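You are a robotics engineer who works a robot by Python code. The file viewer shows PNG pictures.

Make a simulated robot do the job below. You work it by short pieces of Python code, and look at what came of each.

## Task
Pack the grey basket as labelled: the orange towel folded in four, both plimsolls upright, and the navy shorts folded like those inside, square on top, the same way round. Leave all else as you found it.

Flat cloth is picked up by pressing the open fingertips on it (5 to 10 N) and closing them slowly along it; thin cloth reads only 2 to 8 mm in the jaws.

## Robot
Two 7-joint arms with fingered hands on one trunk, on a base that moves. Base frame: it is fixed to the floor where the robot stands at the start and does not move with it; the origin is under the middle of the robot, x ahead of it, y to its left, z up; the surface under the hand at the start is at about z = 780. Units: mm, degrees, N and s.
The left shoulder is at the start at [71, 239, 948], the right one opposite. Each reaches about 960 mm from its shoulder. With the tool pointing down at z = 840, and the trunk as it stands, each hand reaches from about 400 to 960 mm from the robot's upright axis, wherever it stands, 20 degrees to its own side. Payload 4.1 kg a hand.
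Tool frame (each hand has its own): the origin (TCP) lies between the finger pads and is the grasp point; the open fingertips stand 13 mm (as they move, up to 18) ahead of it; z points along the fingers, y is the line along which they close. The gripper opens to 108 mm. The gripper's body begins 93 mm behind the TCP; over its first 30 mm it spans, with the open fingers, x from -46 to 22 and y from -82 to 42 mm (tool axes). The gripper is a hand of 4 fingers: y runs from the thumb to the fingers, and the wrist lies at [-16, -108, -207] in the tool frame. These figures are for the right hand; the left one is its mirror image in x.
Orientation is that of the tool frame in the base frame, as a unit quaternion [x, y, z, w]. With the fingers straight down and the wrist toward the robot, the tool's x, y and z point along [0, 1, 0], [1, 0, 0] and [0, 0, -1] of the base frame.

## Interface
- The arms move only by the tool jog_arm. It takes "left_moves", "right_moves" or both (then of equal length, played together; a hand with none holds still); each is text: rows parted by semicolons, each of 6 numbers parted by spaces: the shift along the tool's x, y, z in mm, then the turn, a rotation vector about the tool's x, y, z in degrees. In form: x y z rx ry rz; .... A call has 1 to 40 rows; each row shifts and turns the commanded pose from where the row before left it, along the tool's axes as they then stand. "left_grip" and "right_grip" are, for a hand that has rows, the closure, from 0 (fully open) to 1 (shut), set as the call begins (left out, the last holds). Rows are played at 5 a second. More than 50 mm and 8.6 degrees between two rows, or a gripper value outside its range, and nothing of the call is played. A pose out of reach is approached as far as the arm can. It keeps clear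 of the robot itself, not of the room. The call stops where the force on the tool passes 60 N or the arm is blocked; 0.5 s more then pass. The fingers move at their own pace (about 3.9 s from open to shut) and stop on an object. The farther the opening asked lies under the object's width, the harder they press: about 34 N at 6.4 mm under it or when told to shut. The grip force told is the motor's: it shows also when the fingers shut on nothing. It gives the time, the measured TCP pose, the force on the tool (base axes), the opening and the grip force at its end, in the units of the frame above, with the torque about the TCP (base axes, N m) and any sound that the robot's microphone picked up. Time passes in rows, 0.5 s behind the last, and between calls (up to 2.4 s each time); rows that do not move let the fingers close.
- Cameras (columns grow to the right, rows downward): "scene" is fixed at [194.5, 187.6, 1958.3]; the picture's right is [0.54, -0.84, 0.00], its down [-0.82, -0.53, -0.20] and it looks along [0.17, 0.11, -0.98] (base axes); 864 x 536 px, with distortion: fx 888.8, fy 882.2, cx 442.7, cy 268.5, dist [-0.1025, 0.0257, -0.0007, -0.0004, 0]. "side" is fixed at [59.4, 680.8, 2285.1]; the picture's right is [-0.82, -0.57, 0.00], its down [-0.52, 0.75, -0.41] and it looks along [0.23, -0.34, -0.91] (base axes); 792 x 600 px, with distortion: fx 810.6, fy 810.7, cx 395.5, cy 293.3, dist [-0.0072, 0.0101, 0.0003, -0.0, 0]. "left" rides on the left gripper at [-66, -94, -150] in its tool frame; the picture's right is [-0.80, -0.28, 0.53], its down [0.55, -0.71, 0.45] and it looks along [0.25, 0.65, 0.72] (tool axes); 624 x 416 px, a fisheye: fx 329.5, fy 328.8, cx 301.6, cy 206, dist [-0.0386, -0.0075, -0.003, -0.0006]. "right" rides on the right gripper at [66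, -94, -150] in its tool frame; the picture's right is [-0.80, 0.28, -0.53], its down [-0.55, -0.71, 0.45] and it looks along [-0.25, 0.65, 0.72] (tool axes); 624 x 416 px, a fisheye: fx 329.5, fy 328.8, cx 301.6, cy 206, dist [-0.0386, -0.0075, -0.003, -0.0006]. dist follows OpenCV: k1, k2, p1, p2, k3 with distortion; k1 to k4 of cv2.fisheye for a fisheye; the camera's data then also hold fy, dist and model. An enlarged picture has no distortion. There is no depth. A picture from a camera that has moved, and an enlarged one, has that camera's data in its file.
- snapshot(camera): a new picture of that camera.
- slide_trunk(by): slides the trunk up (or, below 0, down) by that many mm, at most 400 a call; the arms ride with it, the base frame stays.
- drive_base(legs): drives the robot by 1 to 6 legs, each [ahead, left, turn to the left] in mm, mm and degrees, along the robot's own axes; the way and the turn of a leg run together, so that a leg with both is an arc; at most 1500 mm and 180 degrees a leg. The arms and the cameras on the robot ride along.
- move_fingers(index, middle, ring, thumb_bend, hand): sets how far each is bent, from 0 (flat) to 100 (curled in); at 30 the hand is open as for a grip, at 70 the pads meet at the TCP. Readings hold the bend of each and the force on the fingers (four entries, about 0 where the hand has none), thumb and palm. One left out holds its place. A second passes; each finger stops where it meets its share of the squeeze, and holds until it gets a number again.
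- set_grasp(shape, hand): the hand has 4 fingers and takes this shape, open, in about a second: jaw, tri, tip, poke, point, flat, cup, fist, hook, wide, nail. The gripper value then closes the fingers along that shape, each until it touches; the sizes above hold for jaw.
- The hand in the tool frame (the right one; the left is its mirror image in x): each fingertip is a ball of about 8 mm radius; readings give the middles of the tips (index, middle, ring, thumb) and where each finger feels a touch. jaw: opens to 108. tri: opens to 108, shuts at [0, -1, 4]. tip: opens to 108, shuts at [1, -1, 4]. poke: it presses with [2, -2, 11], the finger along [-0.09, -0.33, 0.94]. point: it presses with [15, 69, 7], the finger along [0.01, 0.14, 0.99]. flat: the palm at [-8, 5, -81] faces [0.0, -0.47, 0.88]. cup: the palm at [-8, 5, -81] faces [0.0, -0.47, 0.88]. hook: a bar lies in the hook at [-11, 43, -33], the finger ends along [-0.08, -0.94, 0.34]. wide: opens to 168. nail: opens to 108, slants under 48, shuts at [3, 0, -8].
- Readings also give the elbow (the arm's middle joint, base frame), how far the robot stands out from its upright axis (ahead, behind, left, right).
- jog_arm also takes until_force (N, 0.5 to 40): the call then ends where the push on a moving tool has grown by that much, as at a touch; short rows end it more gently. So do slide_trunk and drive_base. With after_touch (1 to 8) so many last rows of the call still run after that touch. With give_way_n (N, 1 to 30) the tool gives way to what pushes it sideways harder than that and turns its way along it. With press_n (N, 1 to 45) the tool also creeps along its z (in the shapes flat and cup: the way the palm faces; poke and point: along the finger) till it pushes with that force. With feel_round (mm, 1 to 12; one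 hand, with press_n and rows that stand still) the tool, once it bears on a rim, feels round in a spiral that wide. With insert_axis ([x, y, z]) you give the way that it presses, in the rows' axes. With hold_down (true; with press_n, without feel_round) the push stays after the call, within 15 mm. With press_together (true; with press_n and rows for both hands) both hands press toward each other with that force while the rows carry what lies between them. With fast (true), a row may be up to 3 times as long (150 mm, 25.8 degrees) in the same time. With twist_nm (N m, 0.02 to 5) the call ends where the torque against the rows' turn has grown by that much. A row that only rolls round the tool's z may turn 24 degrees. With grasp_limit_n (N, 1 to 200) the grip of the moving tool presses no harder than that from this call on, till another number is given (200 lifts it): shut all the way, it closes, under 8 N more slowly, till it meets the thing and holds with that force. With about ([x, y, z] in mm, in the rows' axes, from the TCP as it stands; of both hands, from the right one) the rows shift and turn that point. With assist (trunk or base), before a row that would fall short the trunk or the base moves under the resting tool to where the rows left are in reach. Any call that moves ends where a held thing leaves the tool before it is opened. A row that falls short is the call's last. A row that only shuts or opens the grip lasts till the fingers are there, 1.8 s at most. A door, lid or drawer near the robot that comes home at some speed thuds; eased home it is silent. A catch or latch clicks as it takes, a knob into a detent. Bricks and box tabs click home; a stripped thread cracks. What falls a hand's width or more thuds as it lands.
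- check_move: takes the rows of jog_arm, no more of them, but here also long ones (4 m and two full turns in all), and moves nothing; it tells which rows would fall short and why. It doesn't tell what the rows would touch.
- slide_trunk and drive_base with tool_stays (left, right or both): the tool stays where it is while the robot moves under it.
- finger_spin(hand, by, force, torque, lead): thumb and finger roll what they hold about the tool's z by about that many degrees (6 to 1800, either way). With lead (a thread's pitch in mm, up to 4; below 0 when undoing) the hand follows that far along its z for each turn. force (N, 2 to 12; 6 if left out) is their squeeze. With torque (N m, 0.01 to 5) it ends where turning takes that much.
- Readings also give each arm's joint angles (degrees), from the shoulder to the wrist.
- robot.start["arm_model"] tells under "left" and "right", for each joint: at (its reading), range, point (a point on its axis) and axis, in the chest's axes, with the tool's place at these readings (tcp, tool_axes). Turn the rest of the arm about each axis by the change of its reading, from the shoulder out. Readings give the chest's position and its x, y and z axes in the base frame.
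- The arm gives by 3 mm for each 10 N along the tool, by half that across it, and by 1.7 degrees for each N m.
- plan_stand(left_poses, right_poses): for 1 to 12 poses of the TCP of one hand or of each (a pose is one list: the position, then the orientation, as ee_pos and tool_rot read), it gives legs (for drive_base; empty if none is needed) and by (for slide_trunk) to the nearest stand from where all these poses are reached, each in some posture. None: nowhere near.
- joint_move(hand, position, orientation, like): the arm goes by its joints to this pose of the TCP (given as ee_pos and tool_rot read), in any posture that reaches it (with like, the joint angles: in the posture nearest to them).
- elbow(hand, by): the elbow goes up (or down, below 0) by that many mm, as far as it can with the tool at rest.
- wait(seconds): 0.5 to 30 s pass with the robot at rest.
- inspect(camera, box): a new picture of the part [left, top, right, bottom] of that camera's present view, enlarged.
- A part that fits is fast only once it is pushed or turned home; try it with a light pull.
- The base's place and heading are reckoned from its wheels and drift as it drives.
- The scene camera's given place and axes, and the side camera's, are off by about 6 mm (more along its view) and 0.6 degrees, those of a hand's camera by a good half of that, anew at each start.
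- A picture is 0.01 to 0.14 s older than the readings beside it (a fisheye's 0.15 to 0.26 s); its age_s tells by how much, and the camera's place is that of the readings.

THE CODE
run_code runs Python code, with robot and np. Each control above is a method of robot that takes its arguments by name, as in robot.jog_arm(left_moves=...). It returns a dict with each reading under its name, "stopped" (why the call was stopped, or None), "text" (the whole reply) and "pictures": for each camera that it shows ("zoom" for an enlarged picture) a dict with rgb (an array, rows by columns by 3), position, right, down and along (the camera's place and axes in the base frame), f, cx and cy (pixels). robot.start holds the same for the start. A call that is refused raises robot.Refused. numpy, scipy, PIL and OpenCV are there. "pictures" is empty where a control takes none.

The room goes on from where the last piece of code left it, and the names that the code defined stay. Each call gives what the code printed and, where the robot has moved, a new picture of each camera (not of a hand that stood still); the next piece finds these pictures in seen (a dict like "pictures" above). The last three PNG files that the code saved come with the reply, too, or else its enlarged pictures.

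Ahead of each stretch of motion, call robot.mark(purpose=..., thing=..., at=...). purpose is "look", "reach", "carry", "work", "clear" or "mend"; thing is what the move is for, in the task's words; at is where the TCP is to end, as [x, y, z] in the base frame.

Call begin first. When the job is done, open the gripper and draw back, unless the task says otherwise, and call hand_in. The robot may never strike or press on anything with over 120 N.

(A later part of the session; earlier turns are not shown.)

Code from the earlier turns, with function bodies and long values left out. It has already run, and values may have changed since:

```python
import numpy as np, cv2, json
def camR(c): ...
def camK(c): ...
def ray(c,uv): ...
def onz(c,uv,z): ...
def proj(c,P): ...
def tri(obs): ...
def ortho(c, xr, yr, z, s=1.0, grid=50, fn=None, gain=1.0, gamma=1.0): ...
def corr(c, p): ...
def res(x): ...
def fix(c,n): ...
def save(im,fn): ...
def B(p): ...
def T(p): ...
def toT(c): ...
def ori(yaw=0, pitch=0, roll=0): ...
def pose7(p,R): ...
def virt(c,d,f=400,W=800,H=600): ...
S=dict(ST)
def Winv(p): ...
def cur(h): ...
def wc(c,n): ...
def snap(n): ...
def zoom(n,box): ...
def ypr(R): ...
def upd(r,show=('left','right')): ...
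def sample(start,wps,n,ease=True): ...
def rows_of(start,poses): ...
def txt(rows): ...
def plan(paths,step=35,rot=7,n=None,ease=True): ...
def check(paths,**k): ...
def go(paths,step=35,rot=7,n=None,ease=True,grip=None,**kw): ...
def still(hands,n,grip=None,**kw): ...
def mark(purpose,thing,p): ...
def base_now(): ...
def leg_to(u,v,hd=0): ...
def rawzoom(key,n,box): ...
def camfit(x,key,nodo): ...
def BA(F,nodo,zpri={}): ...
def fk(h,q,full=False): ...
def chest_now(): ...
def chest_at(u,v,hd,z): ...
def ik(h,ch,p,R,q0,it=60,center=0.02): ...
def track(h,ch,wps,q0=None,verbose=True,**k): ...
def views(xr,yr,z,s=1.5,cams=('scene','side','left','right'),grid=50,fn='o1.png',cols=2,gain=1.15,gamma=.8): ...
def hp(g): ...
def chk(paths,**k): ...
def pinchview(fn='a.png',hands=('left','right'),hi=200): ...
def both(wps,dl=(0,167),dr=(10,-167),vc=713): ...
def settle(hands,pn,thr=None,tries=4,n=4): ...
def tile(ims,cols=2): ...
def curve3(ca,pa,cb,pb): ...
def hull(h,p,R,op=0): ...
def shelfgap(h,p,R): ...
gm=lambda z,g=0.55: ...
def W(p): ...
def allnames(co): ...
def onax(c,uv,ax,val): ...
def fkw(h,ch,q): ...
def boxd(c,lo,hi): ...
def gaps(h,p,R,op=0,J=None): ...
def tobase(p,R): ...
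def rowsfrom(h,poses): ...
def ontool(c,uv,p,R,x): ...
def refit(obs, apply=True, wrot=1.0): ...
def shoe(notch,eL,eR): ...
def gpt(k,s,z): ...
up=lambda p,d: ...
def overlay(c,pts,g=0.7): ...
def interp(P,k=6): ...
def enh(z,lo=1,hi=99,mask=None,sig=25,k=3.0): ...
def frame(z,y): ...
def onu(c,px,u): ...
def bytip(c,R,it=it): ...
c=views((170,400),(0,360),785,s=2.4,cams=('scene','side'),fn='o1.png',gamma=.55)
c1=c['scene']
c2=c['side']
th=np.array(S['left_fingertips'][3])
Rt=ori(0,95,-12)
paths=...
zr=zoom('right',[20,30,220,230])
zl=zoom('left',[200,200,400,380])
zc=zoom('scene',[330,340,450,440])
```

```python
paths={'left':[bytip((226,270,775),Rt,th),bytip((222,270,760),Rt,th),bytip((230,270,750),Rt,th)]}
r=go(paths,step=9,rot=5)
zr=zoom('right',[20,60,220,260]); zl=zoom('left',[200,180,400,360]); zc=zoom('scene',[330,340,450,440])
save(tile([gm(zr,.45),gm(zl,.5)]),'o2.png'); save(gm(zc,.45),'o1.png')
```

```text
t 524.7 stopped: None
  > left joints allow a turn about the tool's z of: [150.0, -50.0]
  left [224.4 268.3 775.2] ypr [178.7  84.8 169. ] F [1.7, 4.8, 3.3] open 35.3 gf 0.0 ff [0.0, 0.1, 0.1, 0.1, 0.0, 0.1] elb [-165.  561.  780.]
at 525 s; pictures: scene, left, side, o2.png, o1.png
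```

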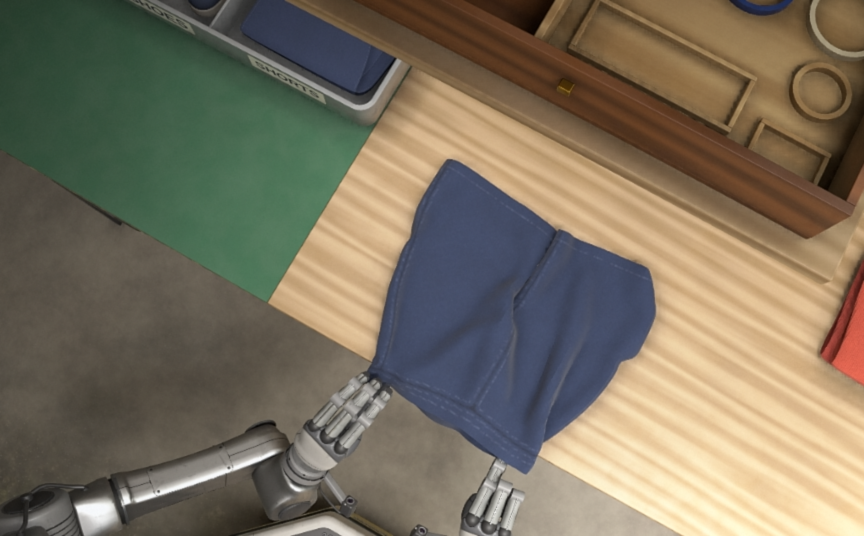

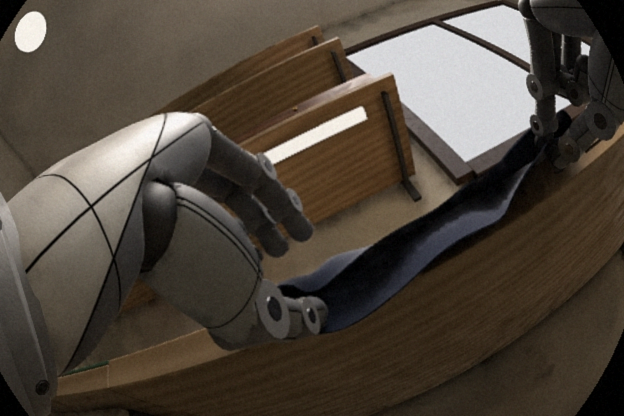

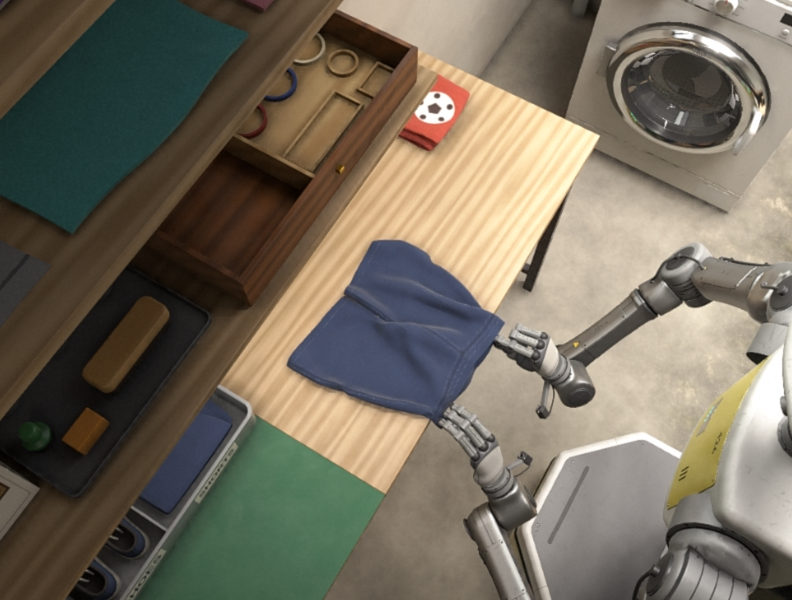

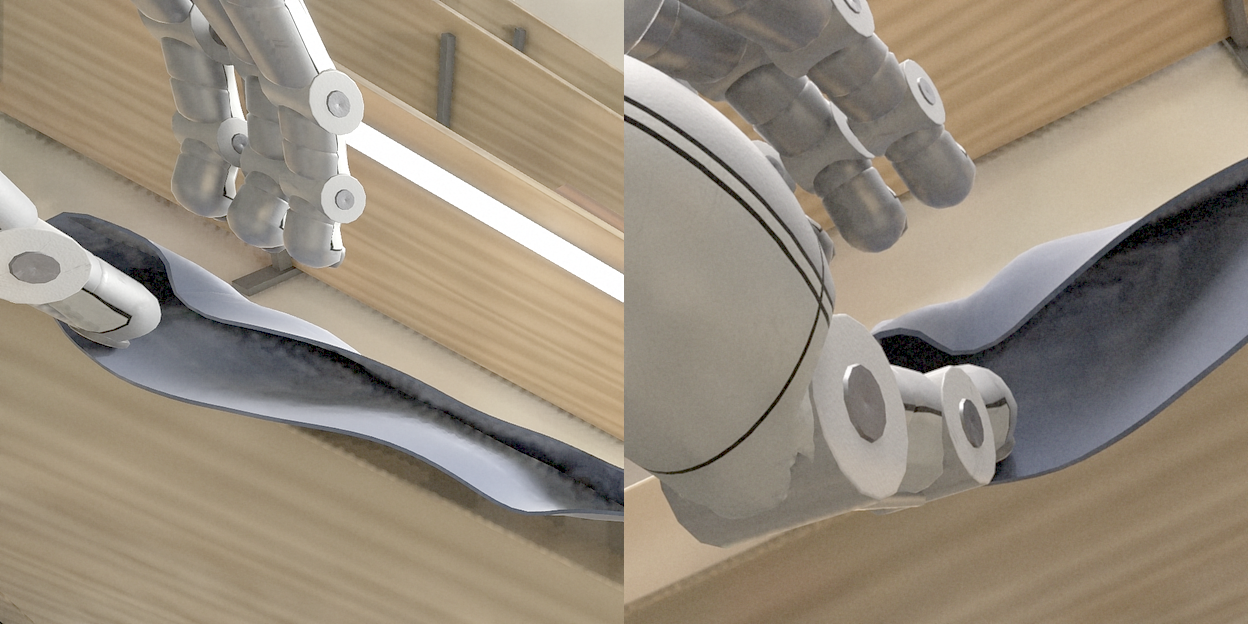

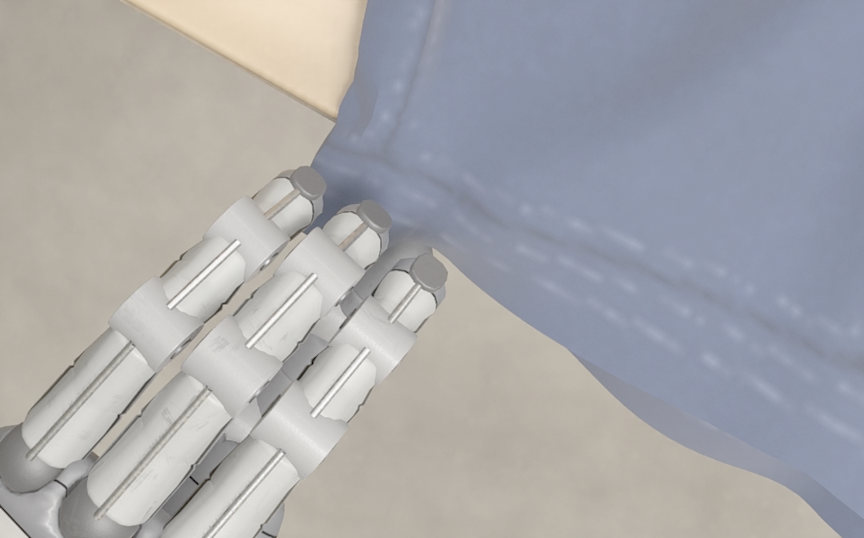

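```python
e=curve3(zl,[(255,335),(270,330),(300,335),(335,354),(380,342),(440,285),(510,225)],zr,[(45,222),(65,215),(110,222),(140,237),(160,250),(168,275),(178,298),(210,317),(290,338),(360,355),(440,395)])
print(cur('left')[0]+cur('left')[1]@th)
print([onz(zc,px,770).round() for px in [(435,250),(500,305),(570,350),(700,420)]], onz(zc,(393,150),786))
```

```text
(255, 335) (array([219.3, 281.8, 767.1]), [0.0, 0.0])
(270, 330) (array([215.5, 277.5, 764.1]), [0.0, 0.0])
(300, 335) (array([199.9, 268.2, 750.2]), [0.0, 0.0])
(335, 354) (array([231.4, 270.6, 763.5]), [0.0, 0.0])
(380, 342) (array([185.3, 253.8, 734.1]), [0.1, 0.1])
(440, 285) (array([192.4, 243.7, 742.9]), [0.0, 0.0])
(510, 225) (array([228.3, 228.7, 771.3]), [0.1, 0.1])
[230.3 270.  750.3]
[array([233., 262., 770.]), array([229., 241., 770.]), array([228., 220., 770.]), array([229., 183., 770.])] [248.9 282.1 786. ]
at 525 s; pictures: none, as the robot has not moved
```

```python
paths={'left':[bytip((233,256,753),Rt,th),bytip((234.5,243,758),Rt,th),bytip((235,241,772),Rt,th),bytip((235,248,784),Rt,th),bytip((235.5,268,789),Rt,th)]}
r=go(paths,step=8,rot=5)
zr=zoom('right',[20,30,220,230]); zl=zoom('left',[200,180,400,360]); zc=zoom('scene',[330,340,450,440])
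save(tile([gm(zr,.45),gm(zl,.5)]),'o2.png'); save(gm(zc,.45),'o1.png')
```

```text
t 528.0 stopped: None
  > left joints allow a turn about the tool's z of: [150.0, -60.0]
  left [229.6 266.1 814.3] ypr [-175.9   85.1  164.2] F [2.4, 4.3, 3.0] open 35.3 gf 0.1 ff [0.0, 0.0, 0.0, 0.0, 0.1, 0.0] elb [-167.  571.  783.]
at 528 s; pictures: scene, left, side, o2.png, o1.png
```

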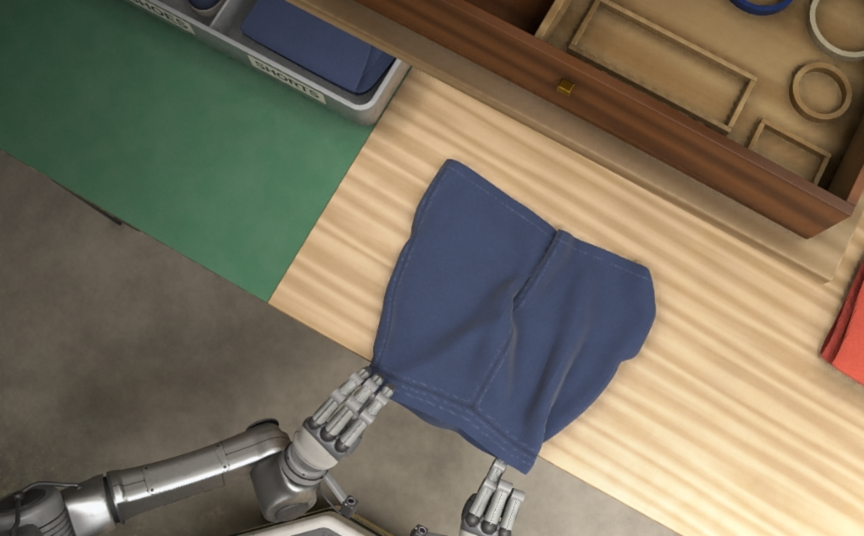

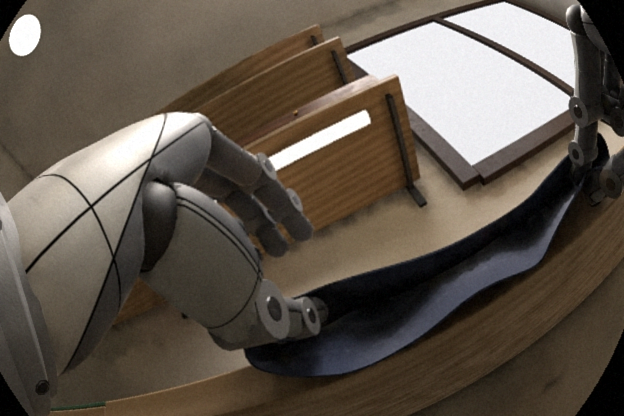

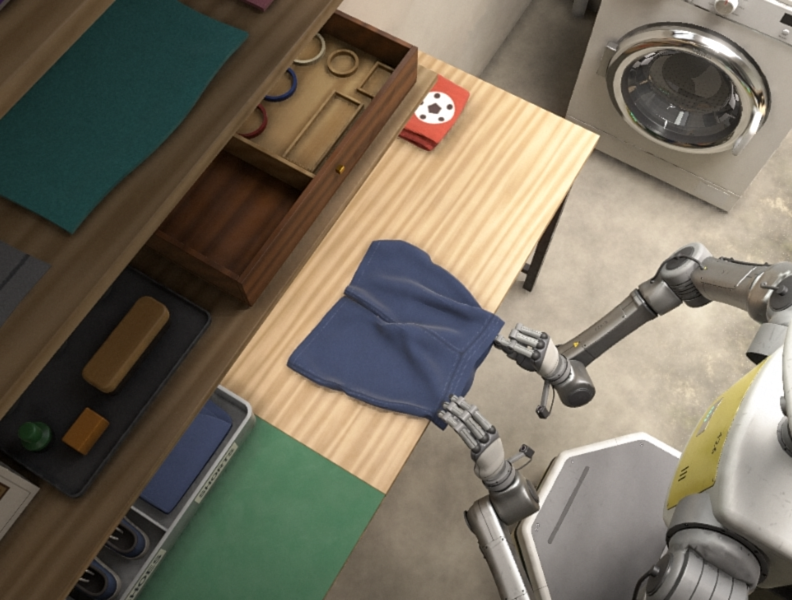

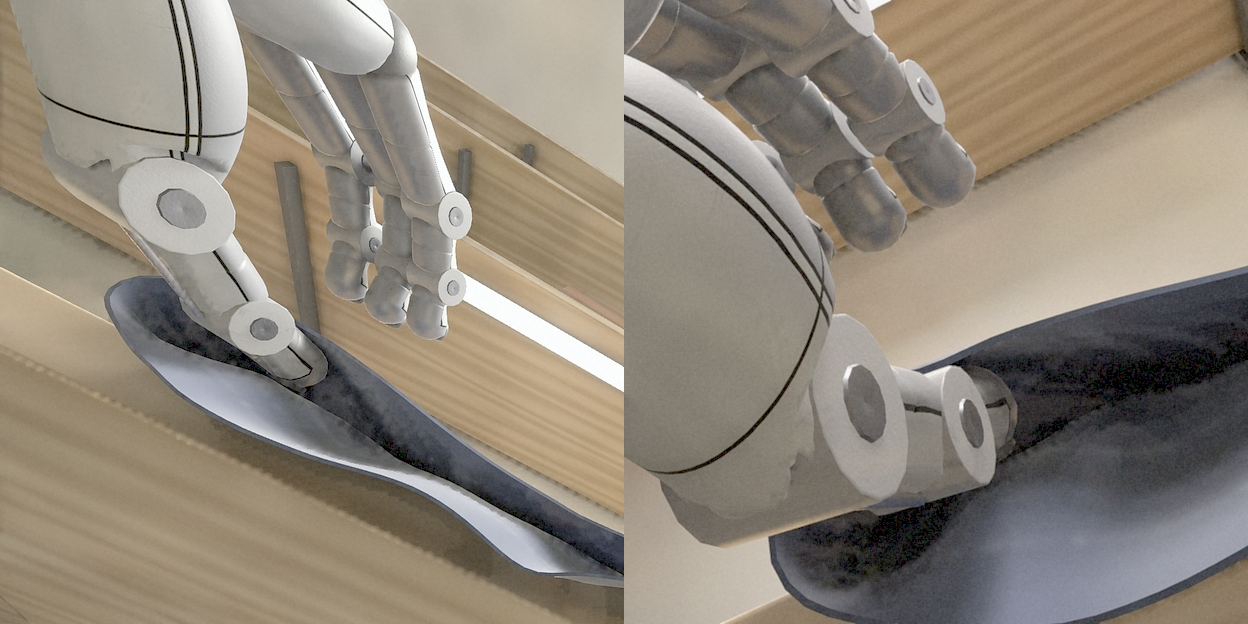

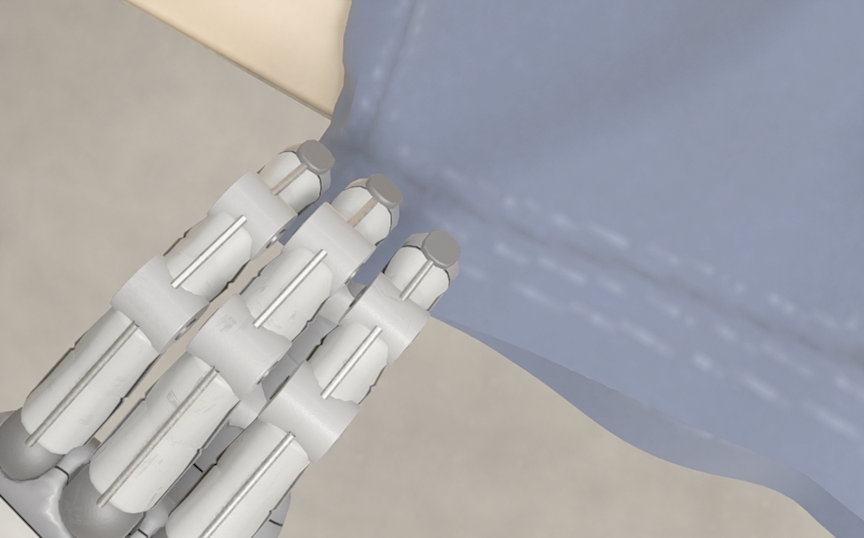

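```python
pl,Rl=cur('left'); pr,Rr=cur('right')
r=go({'left':[(pl+np.array([0,7,-8.]),Rl)]},n=7,grip={'left':1.0},grasp_limit_n=14)
paths={'right':[(np.array([228,74,784.]),ori(0,90,10)),(np.array([226,60,794.]),ori(0,80,14))],
       'left':[(np.array([230,280,805.]),ori(0,88,-13)),(np.array([229,285,804.]),ori(0,80,-14))]}
mark('mend','navy shorts',paths['right'][-1][0])
r=go(paths,n=7)
c=views((170,650),(-80,420),785,s=1.7,cams=('scene','side'),fn='o1.png',gamma=.55)
zr=zoom('right',[30,100,330,340]); zl=zoom('left',[280,130,600,360]); save(tile([gm(zr,.45),gm(zl,.5)]),'o2.png')
```

```text
t 530.1 stopped: None
  > left joints allow a turn about the tool's z of: [150.0, -50.0]
  left [230.4 272.5 806.2] ypr [-175.9   85.1  164.2] F [2.2, 4.0, 3.1] open 0.0 gf 7.1 ff [0.0, 0.1, 0.1, 0.0, 0.0, 0.1] elb [-166.  573.  785.]
t 532.1 stopped: None
  > left joints allow a turn about the tool's z of: [280.0, -100.0]
  > right joints allow a turn about the tool's z of: [150.0, -100.0]
  right [225.9  60.1 794.2] ypr [-1.4 79.9 15.2] F [2.3, -1.0, -1.1] open 0.0 gf 14.6 ff [0.0, 0.0, 0.0, 0.1, 0.1, 0.1] elb [ -77. -297.  853.]
  left [228.8 284.9 803.4] ypr [  0.6  80.  -14.9] F [1.8, 2.5, 3.6] open 0.0 gf 14.0 ff [0.1, 0.1, 0.0, 0.0, 0.0, 0.0] elb [-196.  600.  796.]
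at 532 s; pictures: scene, right, left, side, o1.png, o2.png
```

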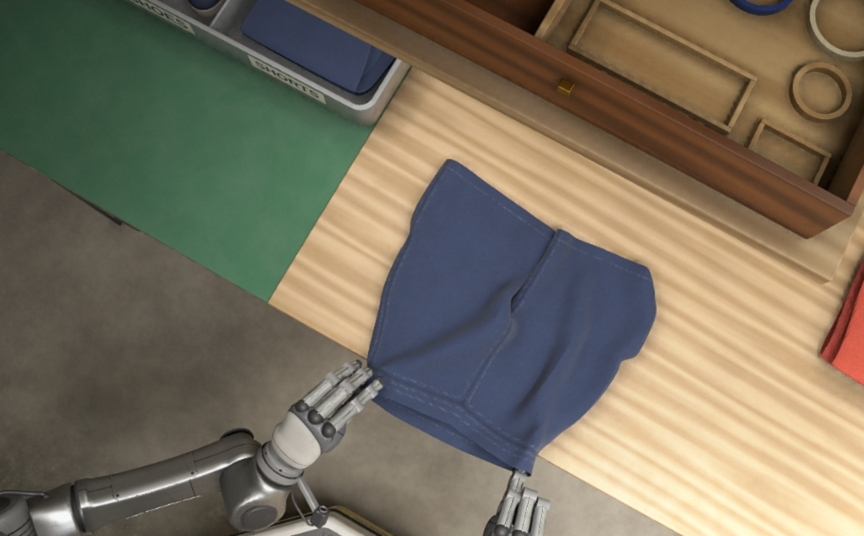

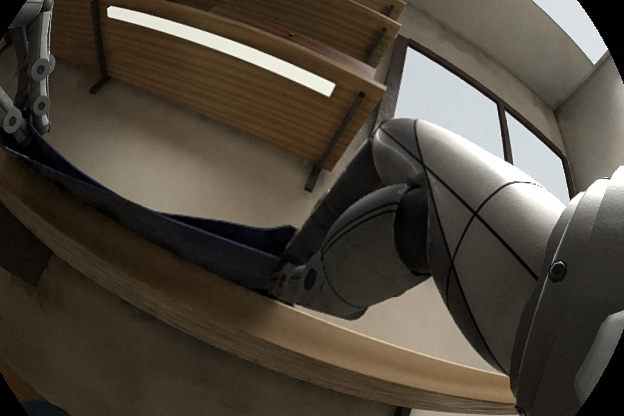

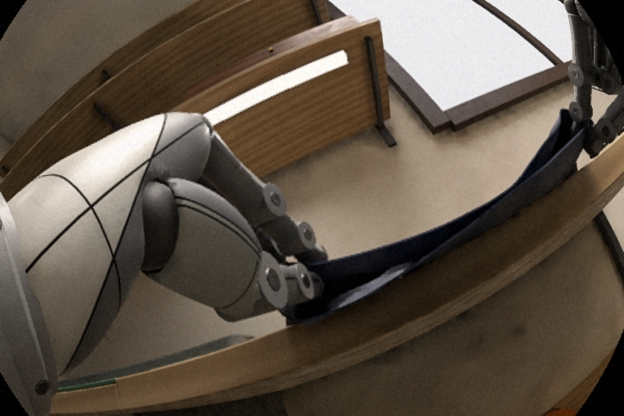

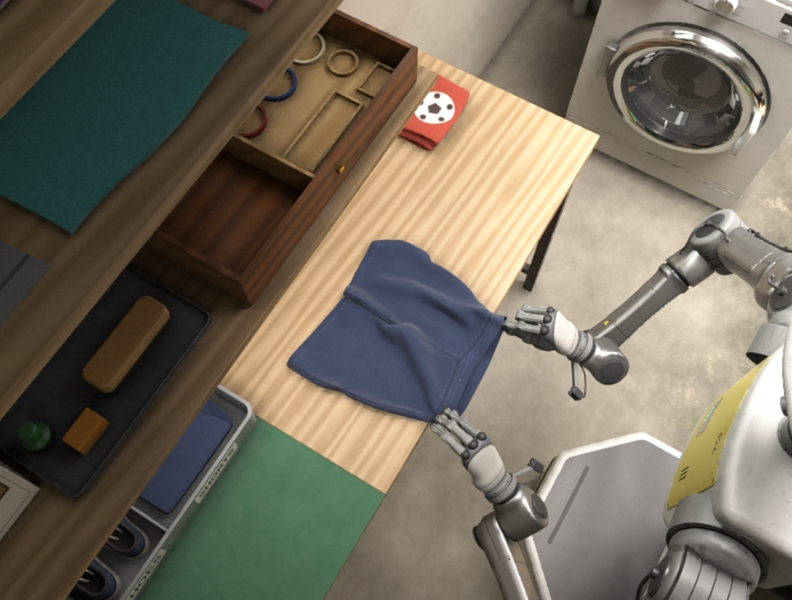

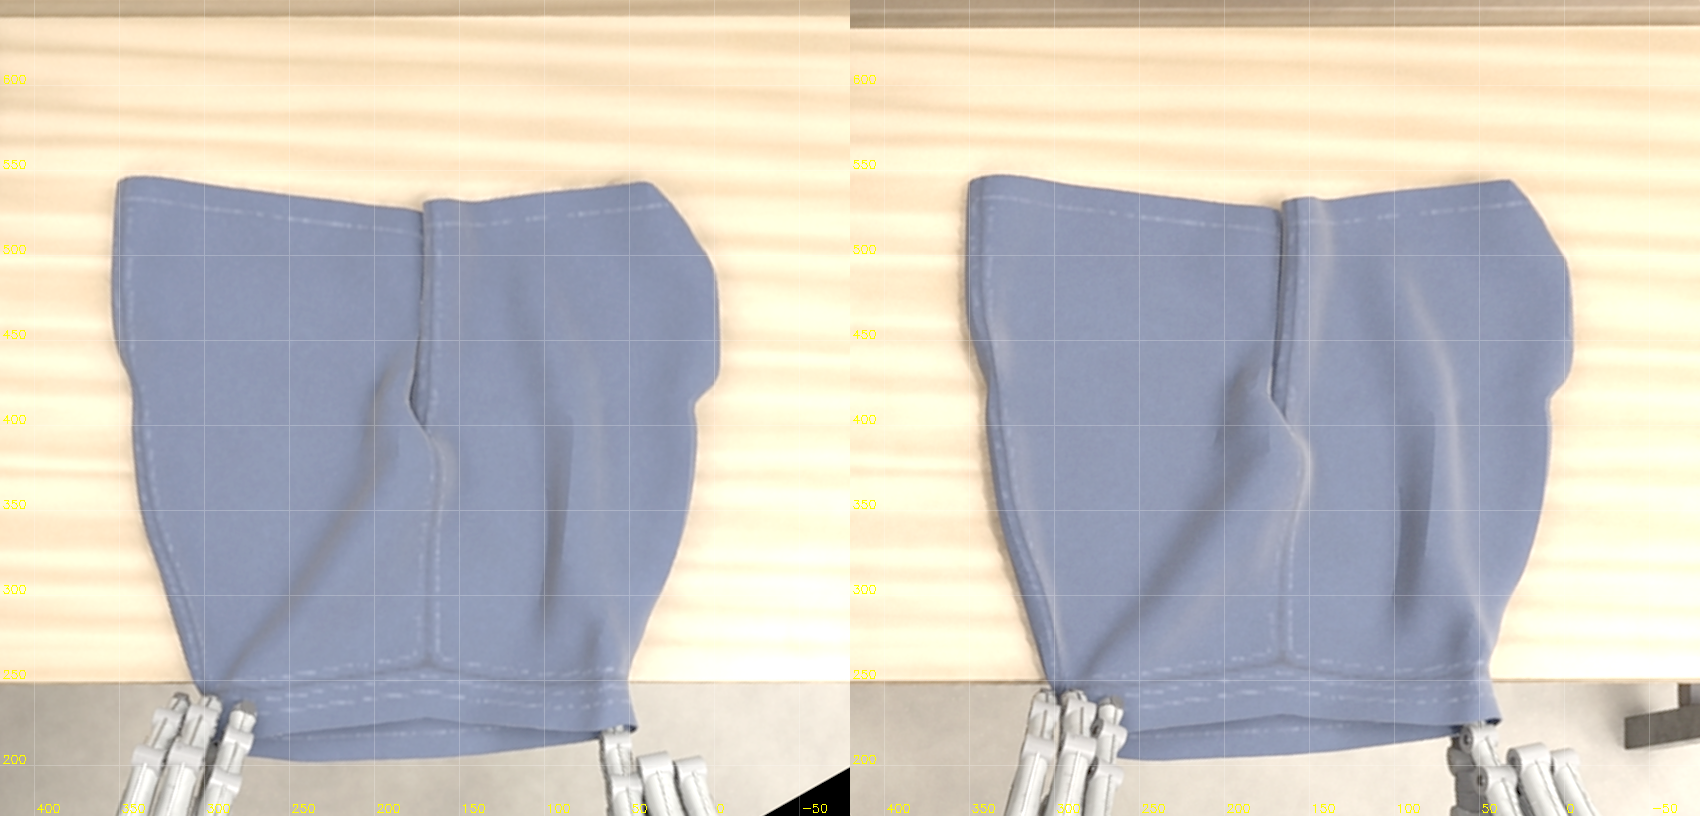

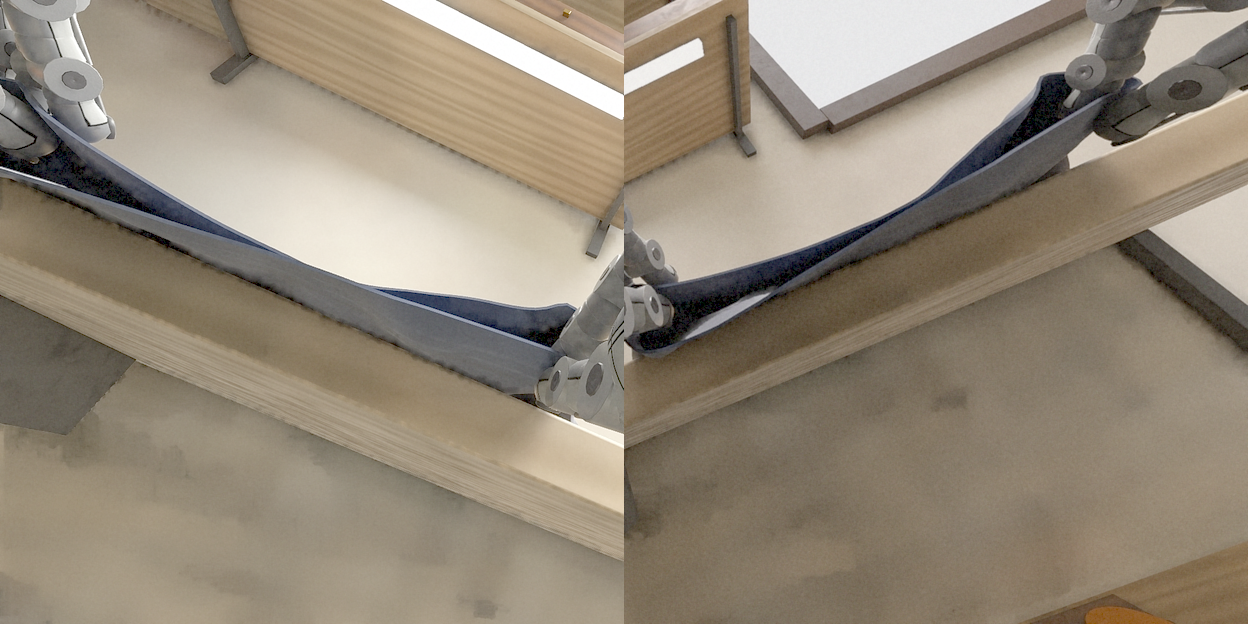

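```python
pr,Rr=cur('right')
r=go({'right':[(pr+np.array([-4,-2,-9.]),Rr)]},n=2,grip={'right':0.84})
paths={'right':[(np.array([192,56,787.]),ori(0,78,13)),(np.array([190,60,830.]),ori(0,68,10)),(np.array([270,66,875.]),ori(0,48,6)),(np.array([430,75,870.]),ori(0,18,0)),(np.array([516,78,818.]),ori(-4,4,0))]}
chk(paths,step=30,rot=7)
mark('mend','navy shorts',(516,78,795))
r=go({'right':paths['right'][:1]},n=3)
r=go({'right':paths['right'][1:]},step=30,rot=7,grip={'right':0.55})
c=views((170,650),(-80,420),785,s=1.7,cams=('scene','side'),fn='o1.png',gamma=.55)
zr=zoom('right',[130,150,400,400]); save(gm(zr,.5),'o2.png'); print(S['right_fingertips'])
```

```text
t 533.3 stopped: None
  > right joints allow a turn about the tool's z of: [150.0, -100.0]
  right [221.6  57.8 785. ] ypr [-1.5 80.  15.3] F [1.9, -1.5, -1.2] open 20.4 gf 0.0 ff [0.0, 0.0, 0.1, 0.1, 0.0, 0.0] elb [ -81. -296.  850.]
20 rows: ['every row is in reach']
t 534.6 stopped: None
  > right joints allow a turn about the tool's z of: [150.0, -250.0]
  right [191.5  56.5 787.3] ypr [-0.2 78.1 13.1] F [1.2, -2.0, -0.1] open 20.7 gf 0.0 ff [0.0, 0.0, 0.0, 0.0, 0.0, 0.0] elb [ -96. -304.  850.]
t 539.0 stopped: None
  > right joints allow a turn about the tool's z of: [80.0, -90.0]
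  right [516.8  78.3 817.8] ypr [-4.   3.9  0.1] F [0.0, -2.3, -1.7] open 48.7 gf 0.1 ff [0.0, 0.0, 0.0, 0.0, 0.1, 0.0] elb [ 139. -156.  974.]
[[-0.1, 32.3, 4.9], [-9.4, -4.1, -51.1], [-27.1, -7.8, -59.6], [-2.7, -32.4, 2.7]]
at 539 s; pictures: scene, right, side, o1.png, o2.png
```

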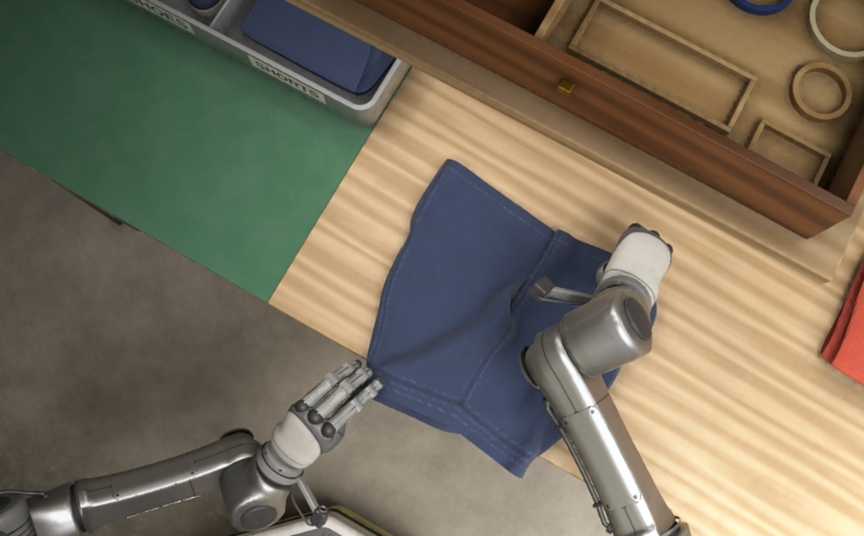

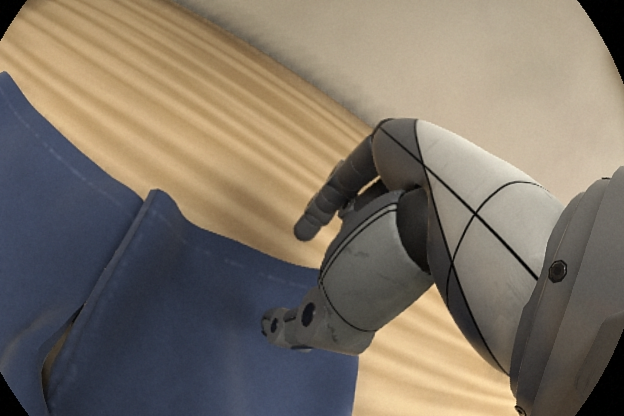

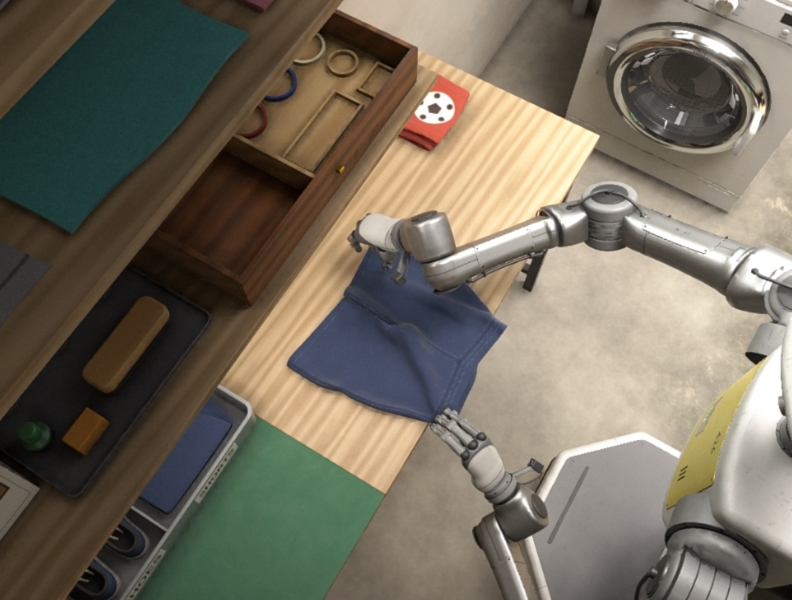

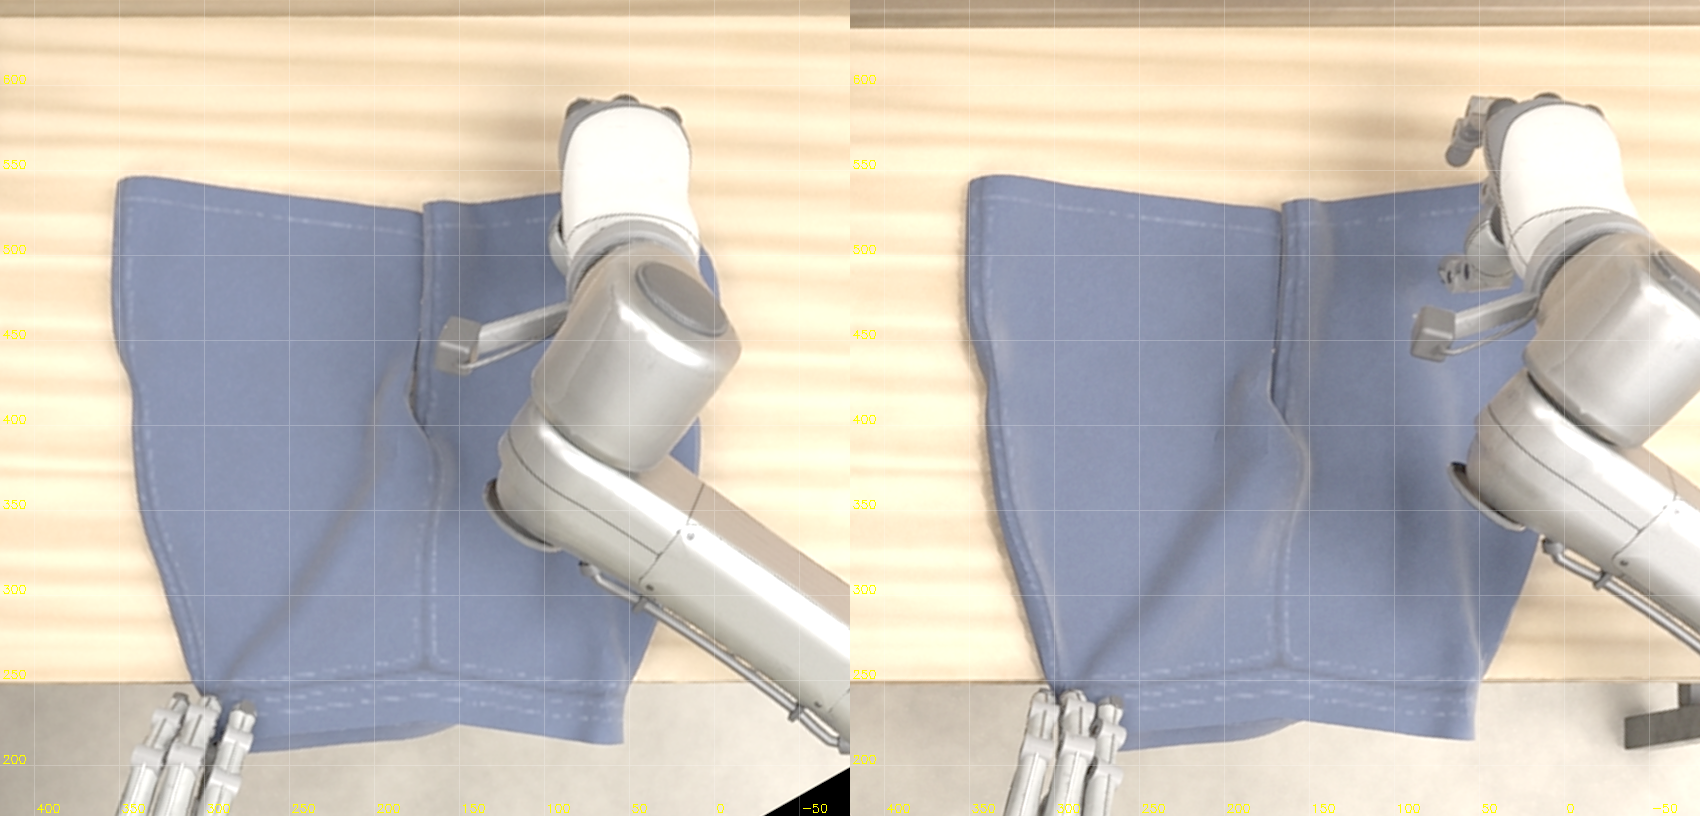

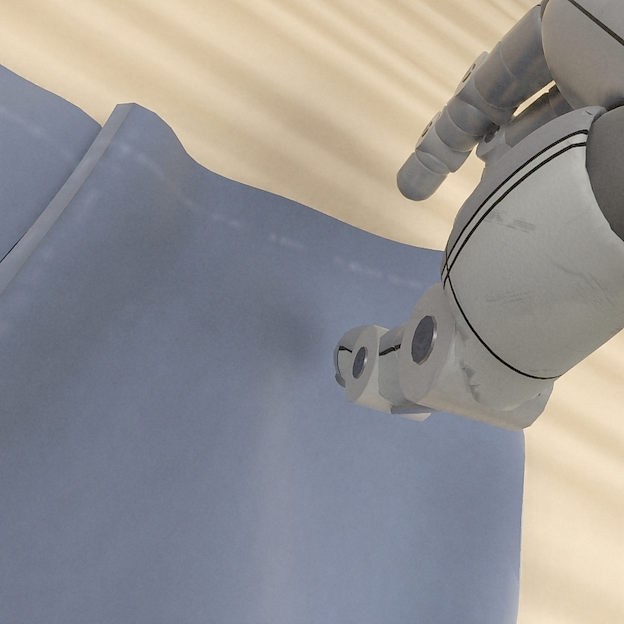

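```python
Rp=ori(-4,-3,0)
r=go({'right':[(np.array([518,78,796.]),Rp)]},n=4)
ok=settle(['right'],5); print(ok,S['right_touch'])
if ok:
    rows=np.zeros((11,6)); rows[:8,1]=-1.8
    r=upd(robot.jog_arm(right_moves=txt(rows),right_grip=1.0,press_n=4,grasp_limit_n=11),('right',))
    zr=zoom('right',[170,170,400,380]); zs=zoom('side',[330,205,430,305]); save(tile([gm(zr,.5),gm(zs,.5)]),'o2.png'); print(S['right_fingertips'])
```

```text
t 540.3 stopped: None
  > right joints allow a turn about the tool's z of: [60.0, -80.0]
  right [517.9  77.3 795.2] ypr [-3.9 -3.2 -0.2] F [0.7, -0.6, 0.9] open 48.7 gf 0.1 ff [0.0, 0.0, 0.1, 0.1, 0.0, 0.0] elb [ 148. -140.  983.]
t 541.6 stopped: None
  > right joints allow a turn about the tool's z of: [60.0, -80.0]
  right [518.3  77.6 795.2] ypr [-4.  -2.8 -0.2] F [1.1, -2.8, 4.8] open 47.6 gf 0.0 ff [5.5, 0.0, 0.0, 0.1, 0.0, 0.0] elb [ 148. -139.  982.]
True [[2.7, 33.5, 13.1], None, None, None]
t 544.3 stopped: None
  > right joints allow a turn about the tool's z of: [70.0, -90.0]
  right [503.3  79.6 794.8] ypr [-3.9 -3.  -0.1] F [1.6, -3.6, 4.0] open 0.0 gf 10.6 ff [0.1, 0.1, 0.1, 0.0, 0.0, 0.1] elb [ 142. -148.  976.]
[[1.0, 8.1, 5.2], [-9.4, -4.1, -51.1], [-27.1, -7.8, -59.6], [1.6, -10.1, 3.7]]
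at 544 s; pictures: scene, right, side, o2.png
```

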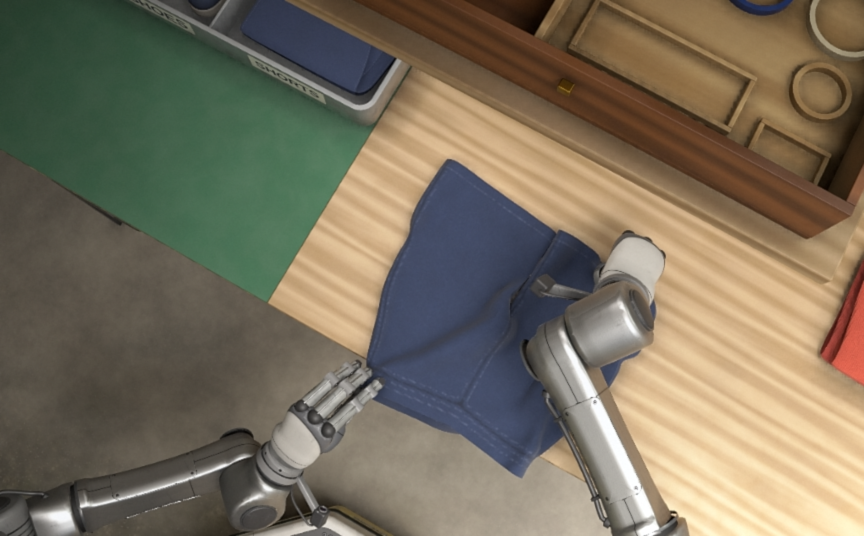

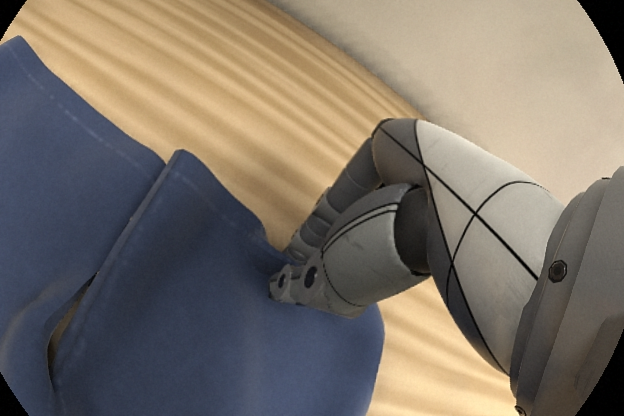

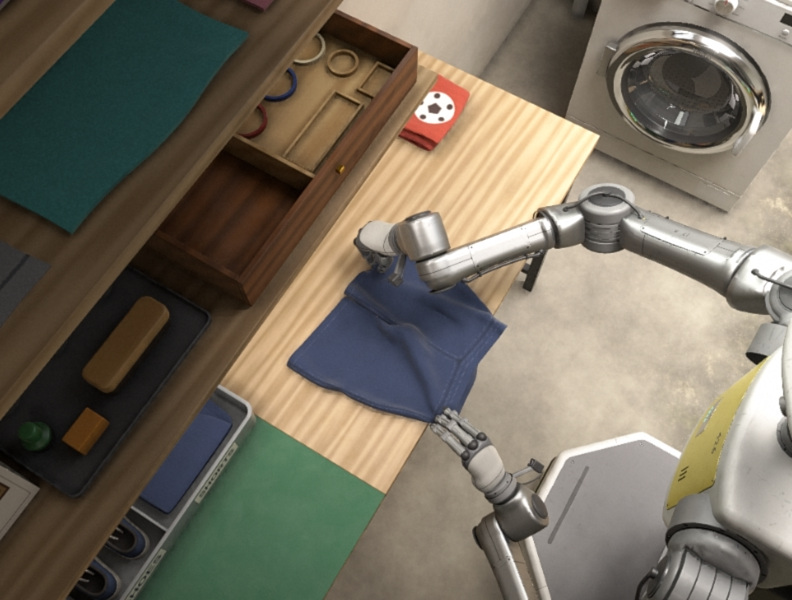

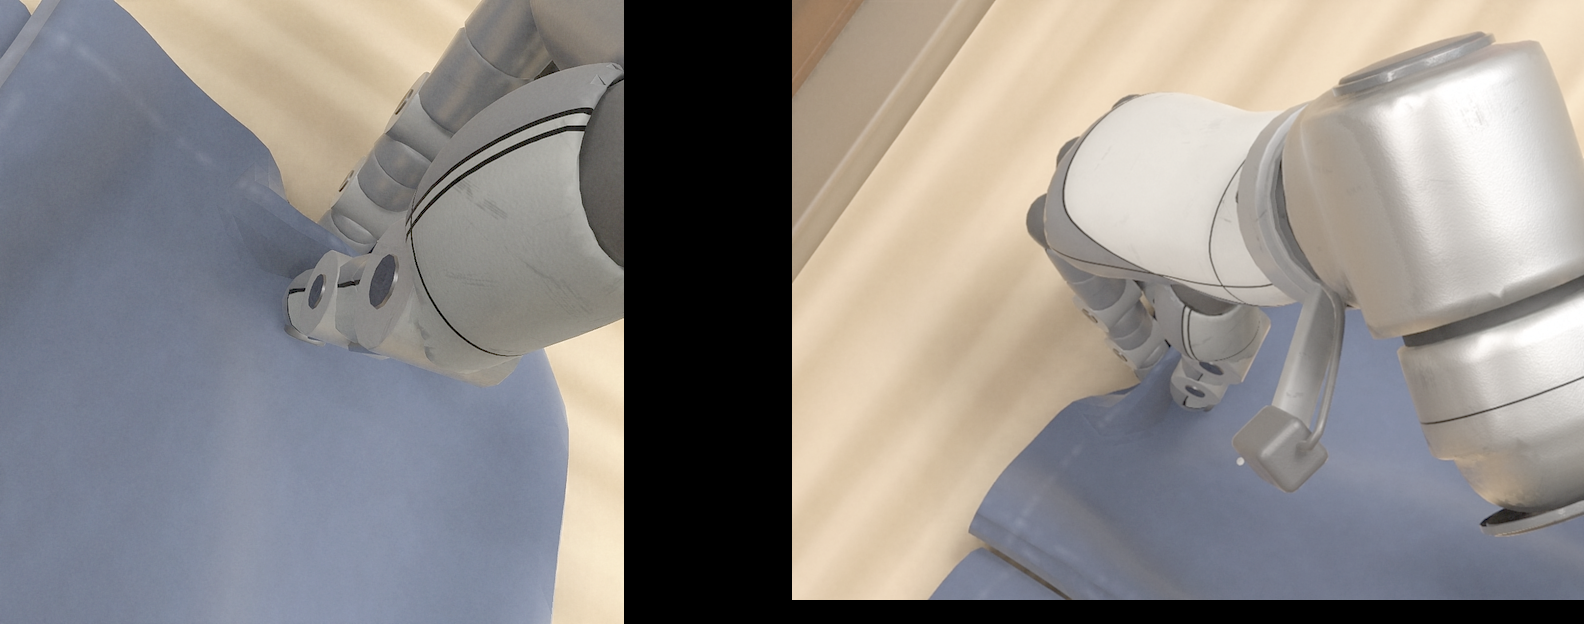

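```python
pr,Rr=cur('right')
r=go({'right':[(up(pr,14),Rr),(np.array([498,86,862.]),ori(-4,10,-18))]},step=14,rot=5)
zc=zoom('scene',[560,200,720,380]); zr=zoom('right',[170,170,440,416]); zs=zoom('side',[320,195,460,305]); save(tile([gm(zr,.5),gm(zs,.5)]),'o2.png'); save(gm(zc,.5),'o1.png')
```

```text
t 546.7 stopped: None
  > right joints allow a turn about the tool's z of: [80.0, -120.0]
  right [498.   86.  859.3] ypr [ -3.9   9.9 -18.1] F [0.7, -1.8, -0.8] open 0.0 gf 11.4 ff [0.0, 0.0, 0.0, 0.0, 0.1, 0.1] elb [ 157. -128.  999.]
at 547 s; pictures: scene, right, side, o2.png, o1.png
```

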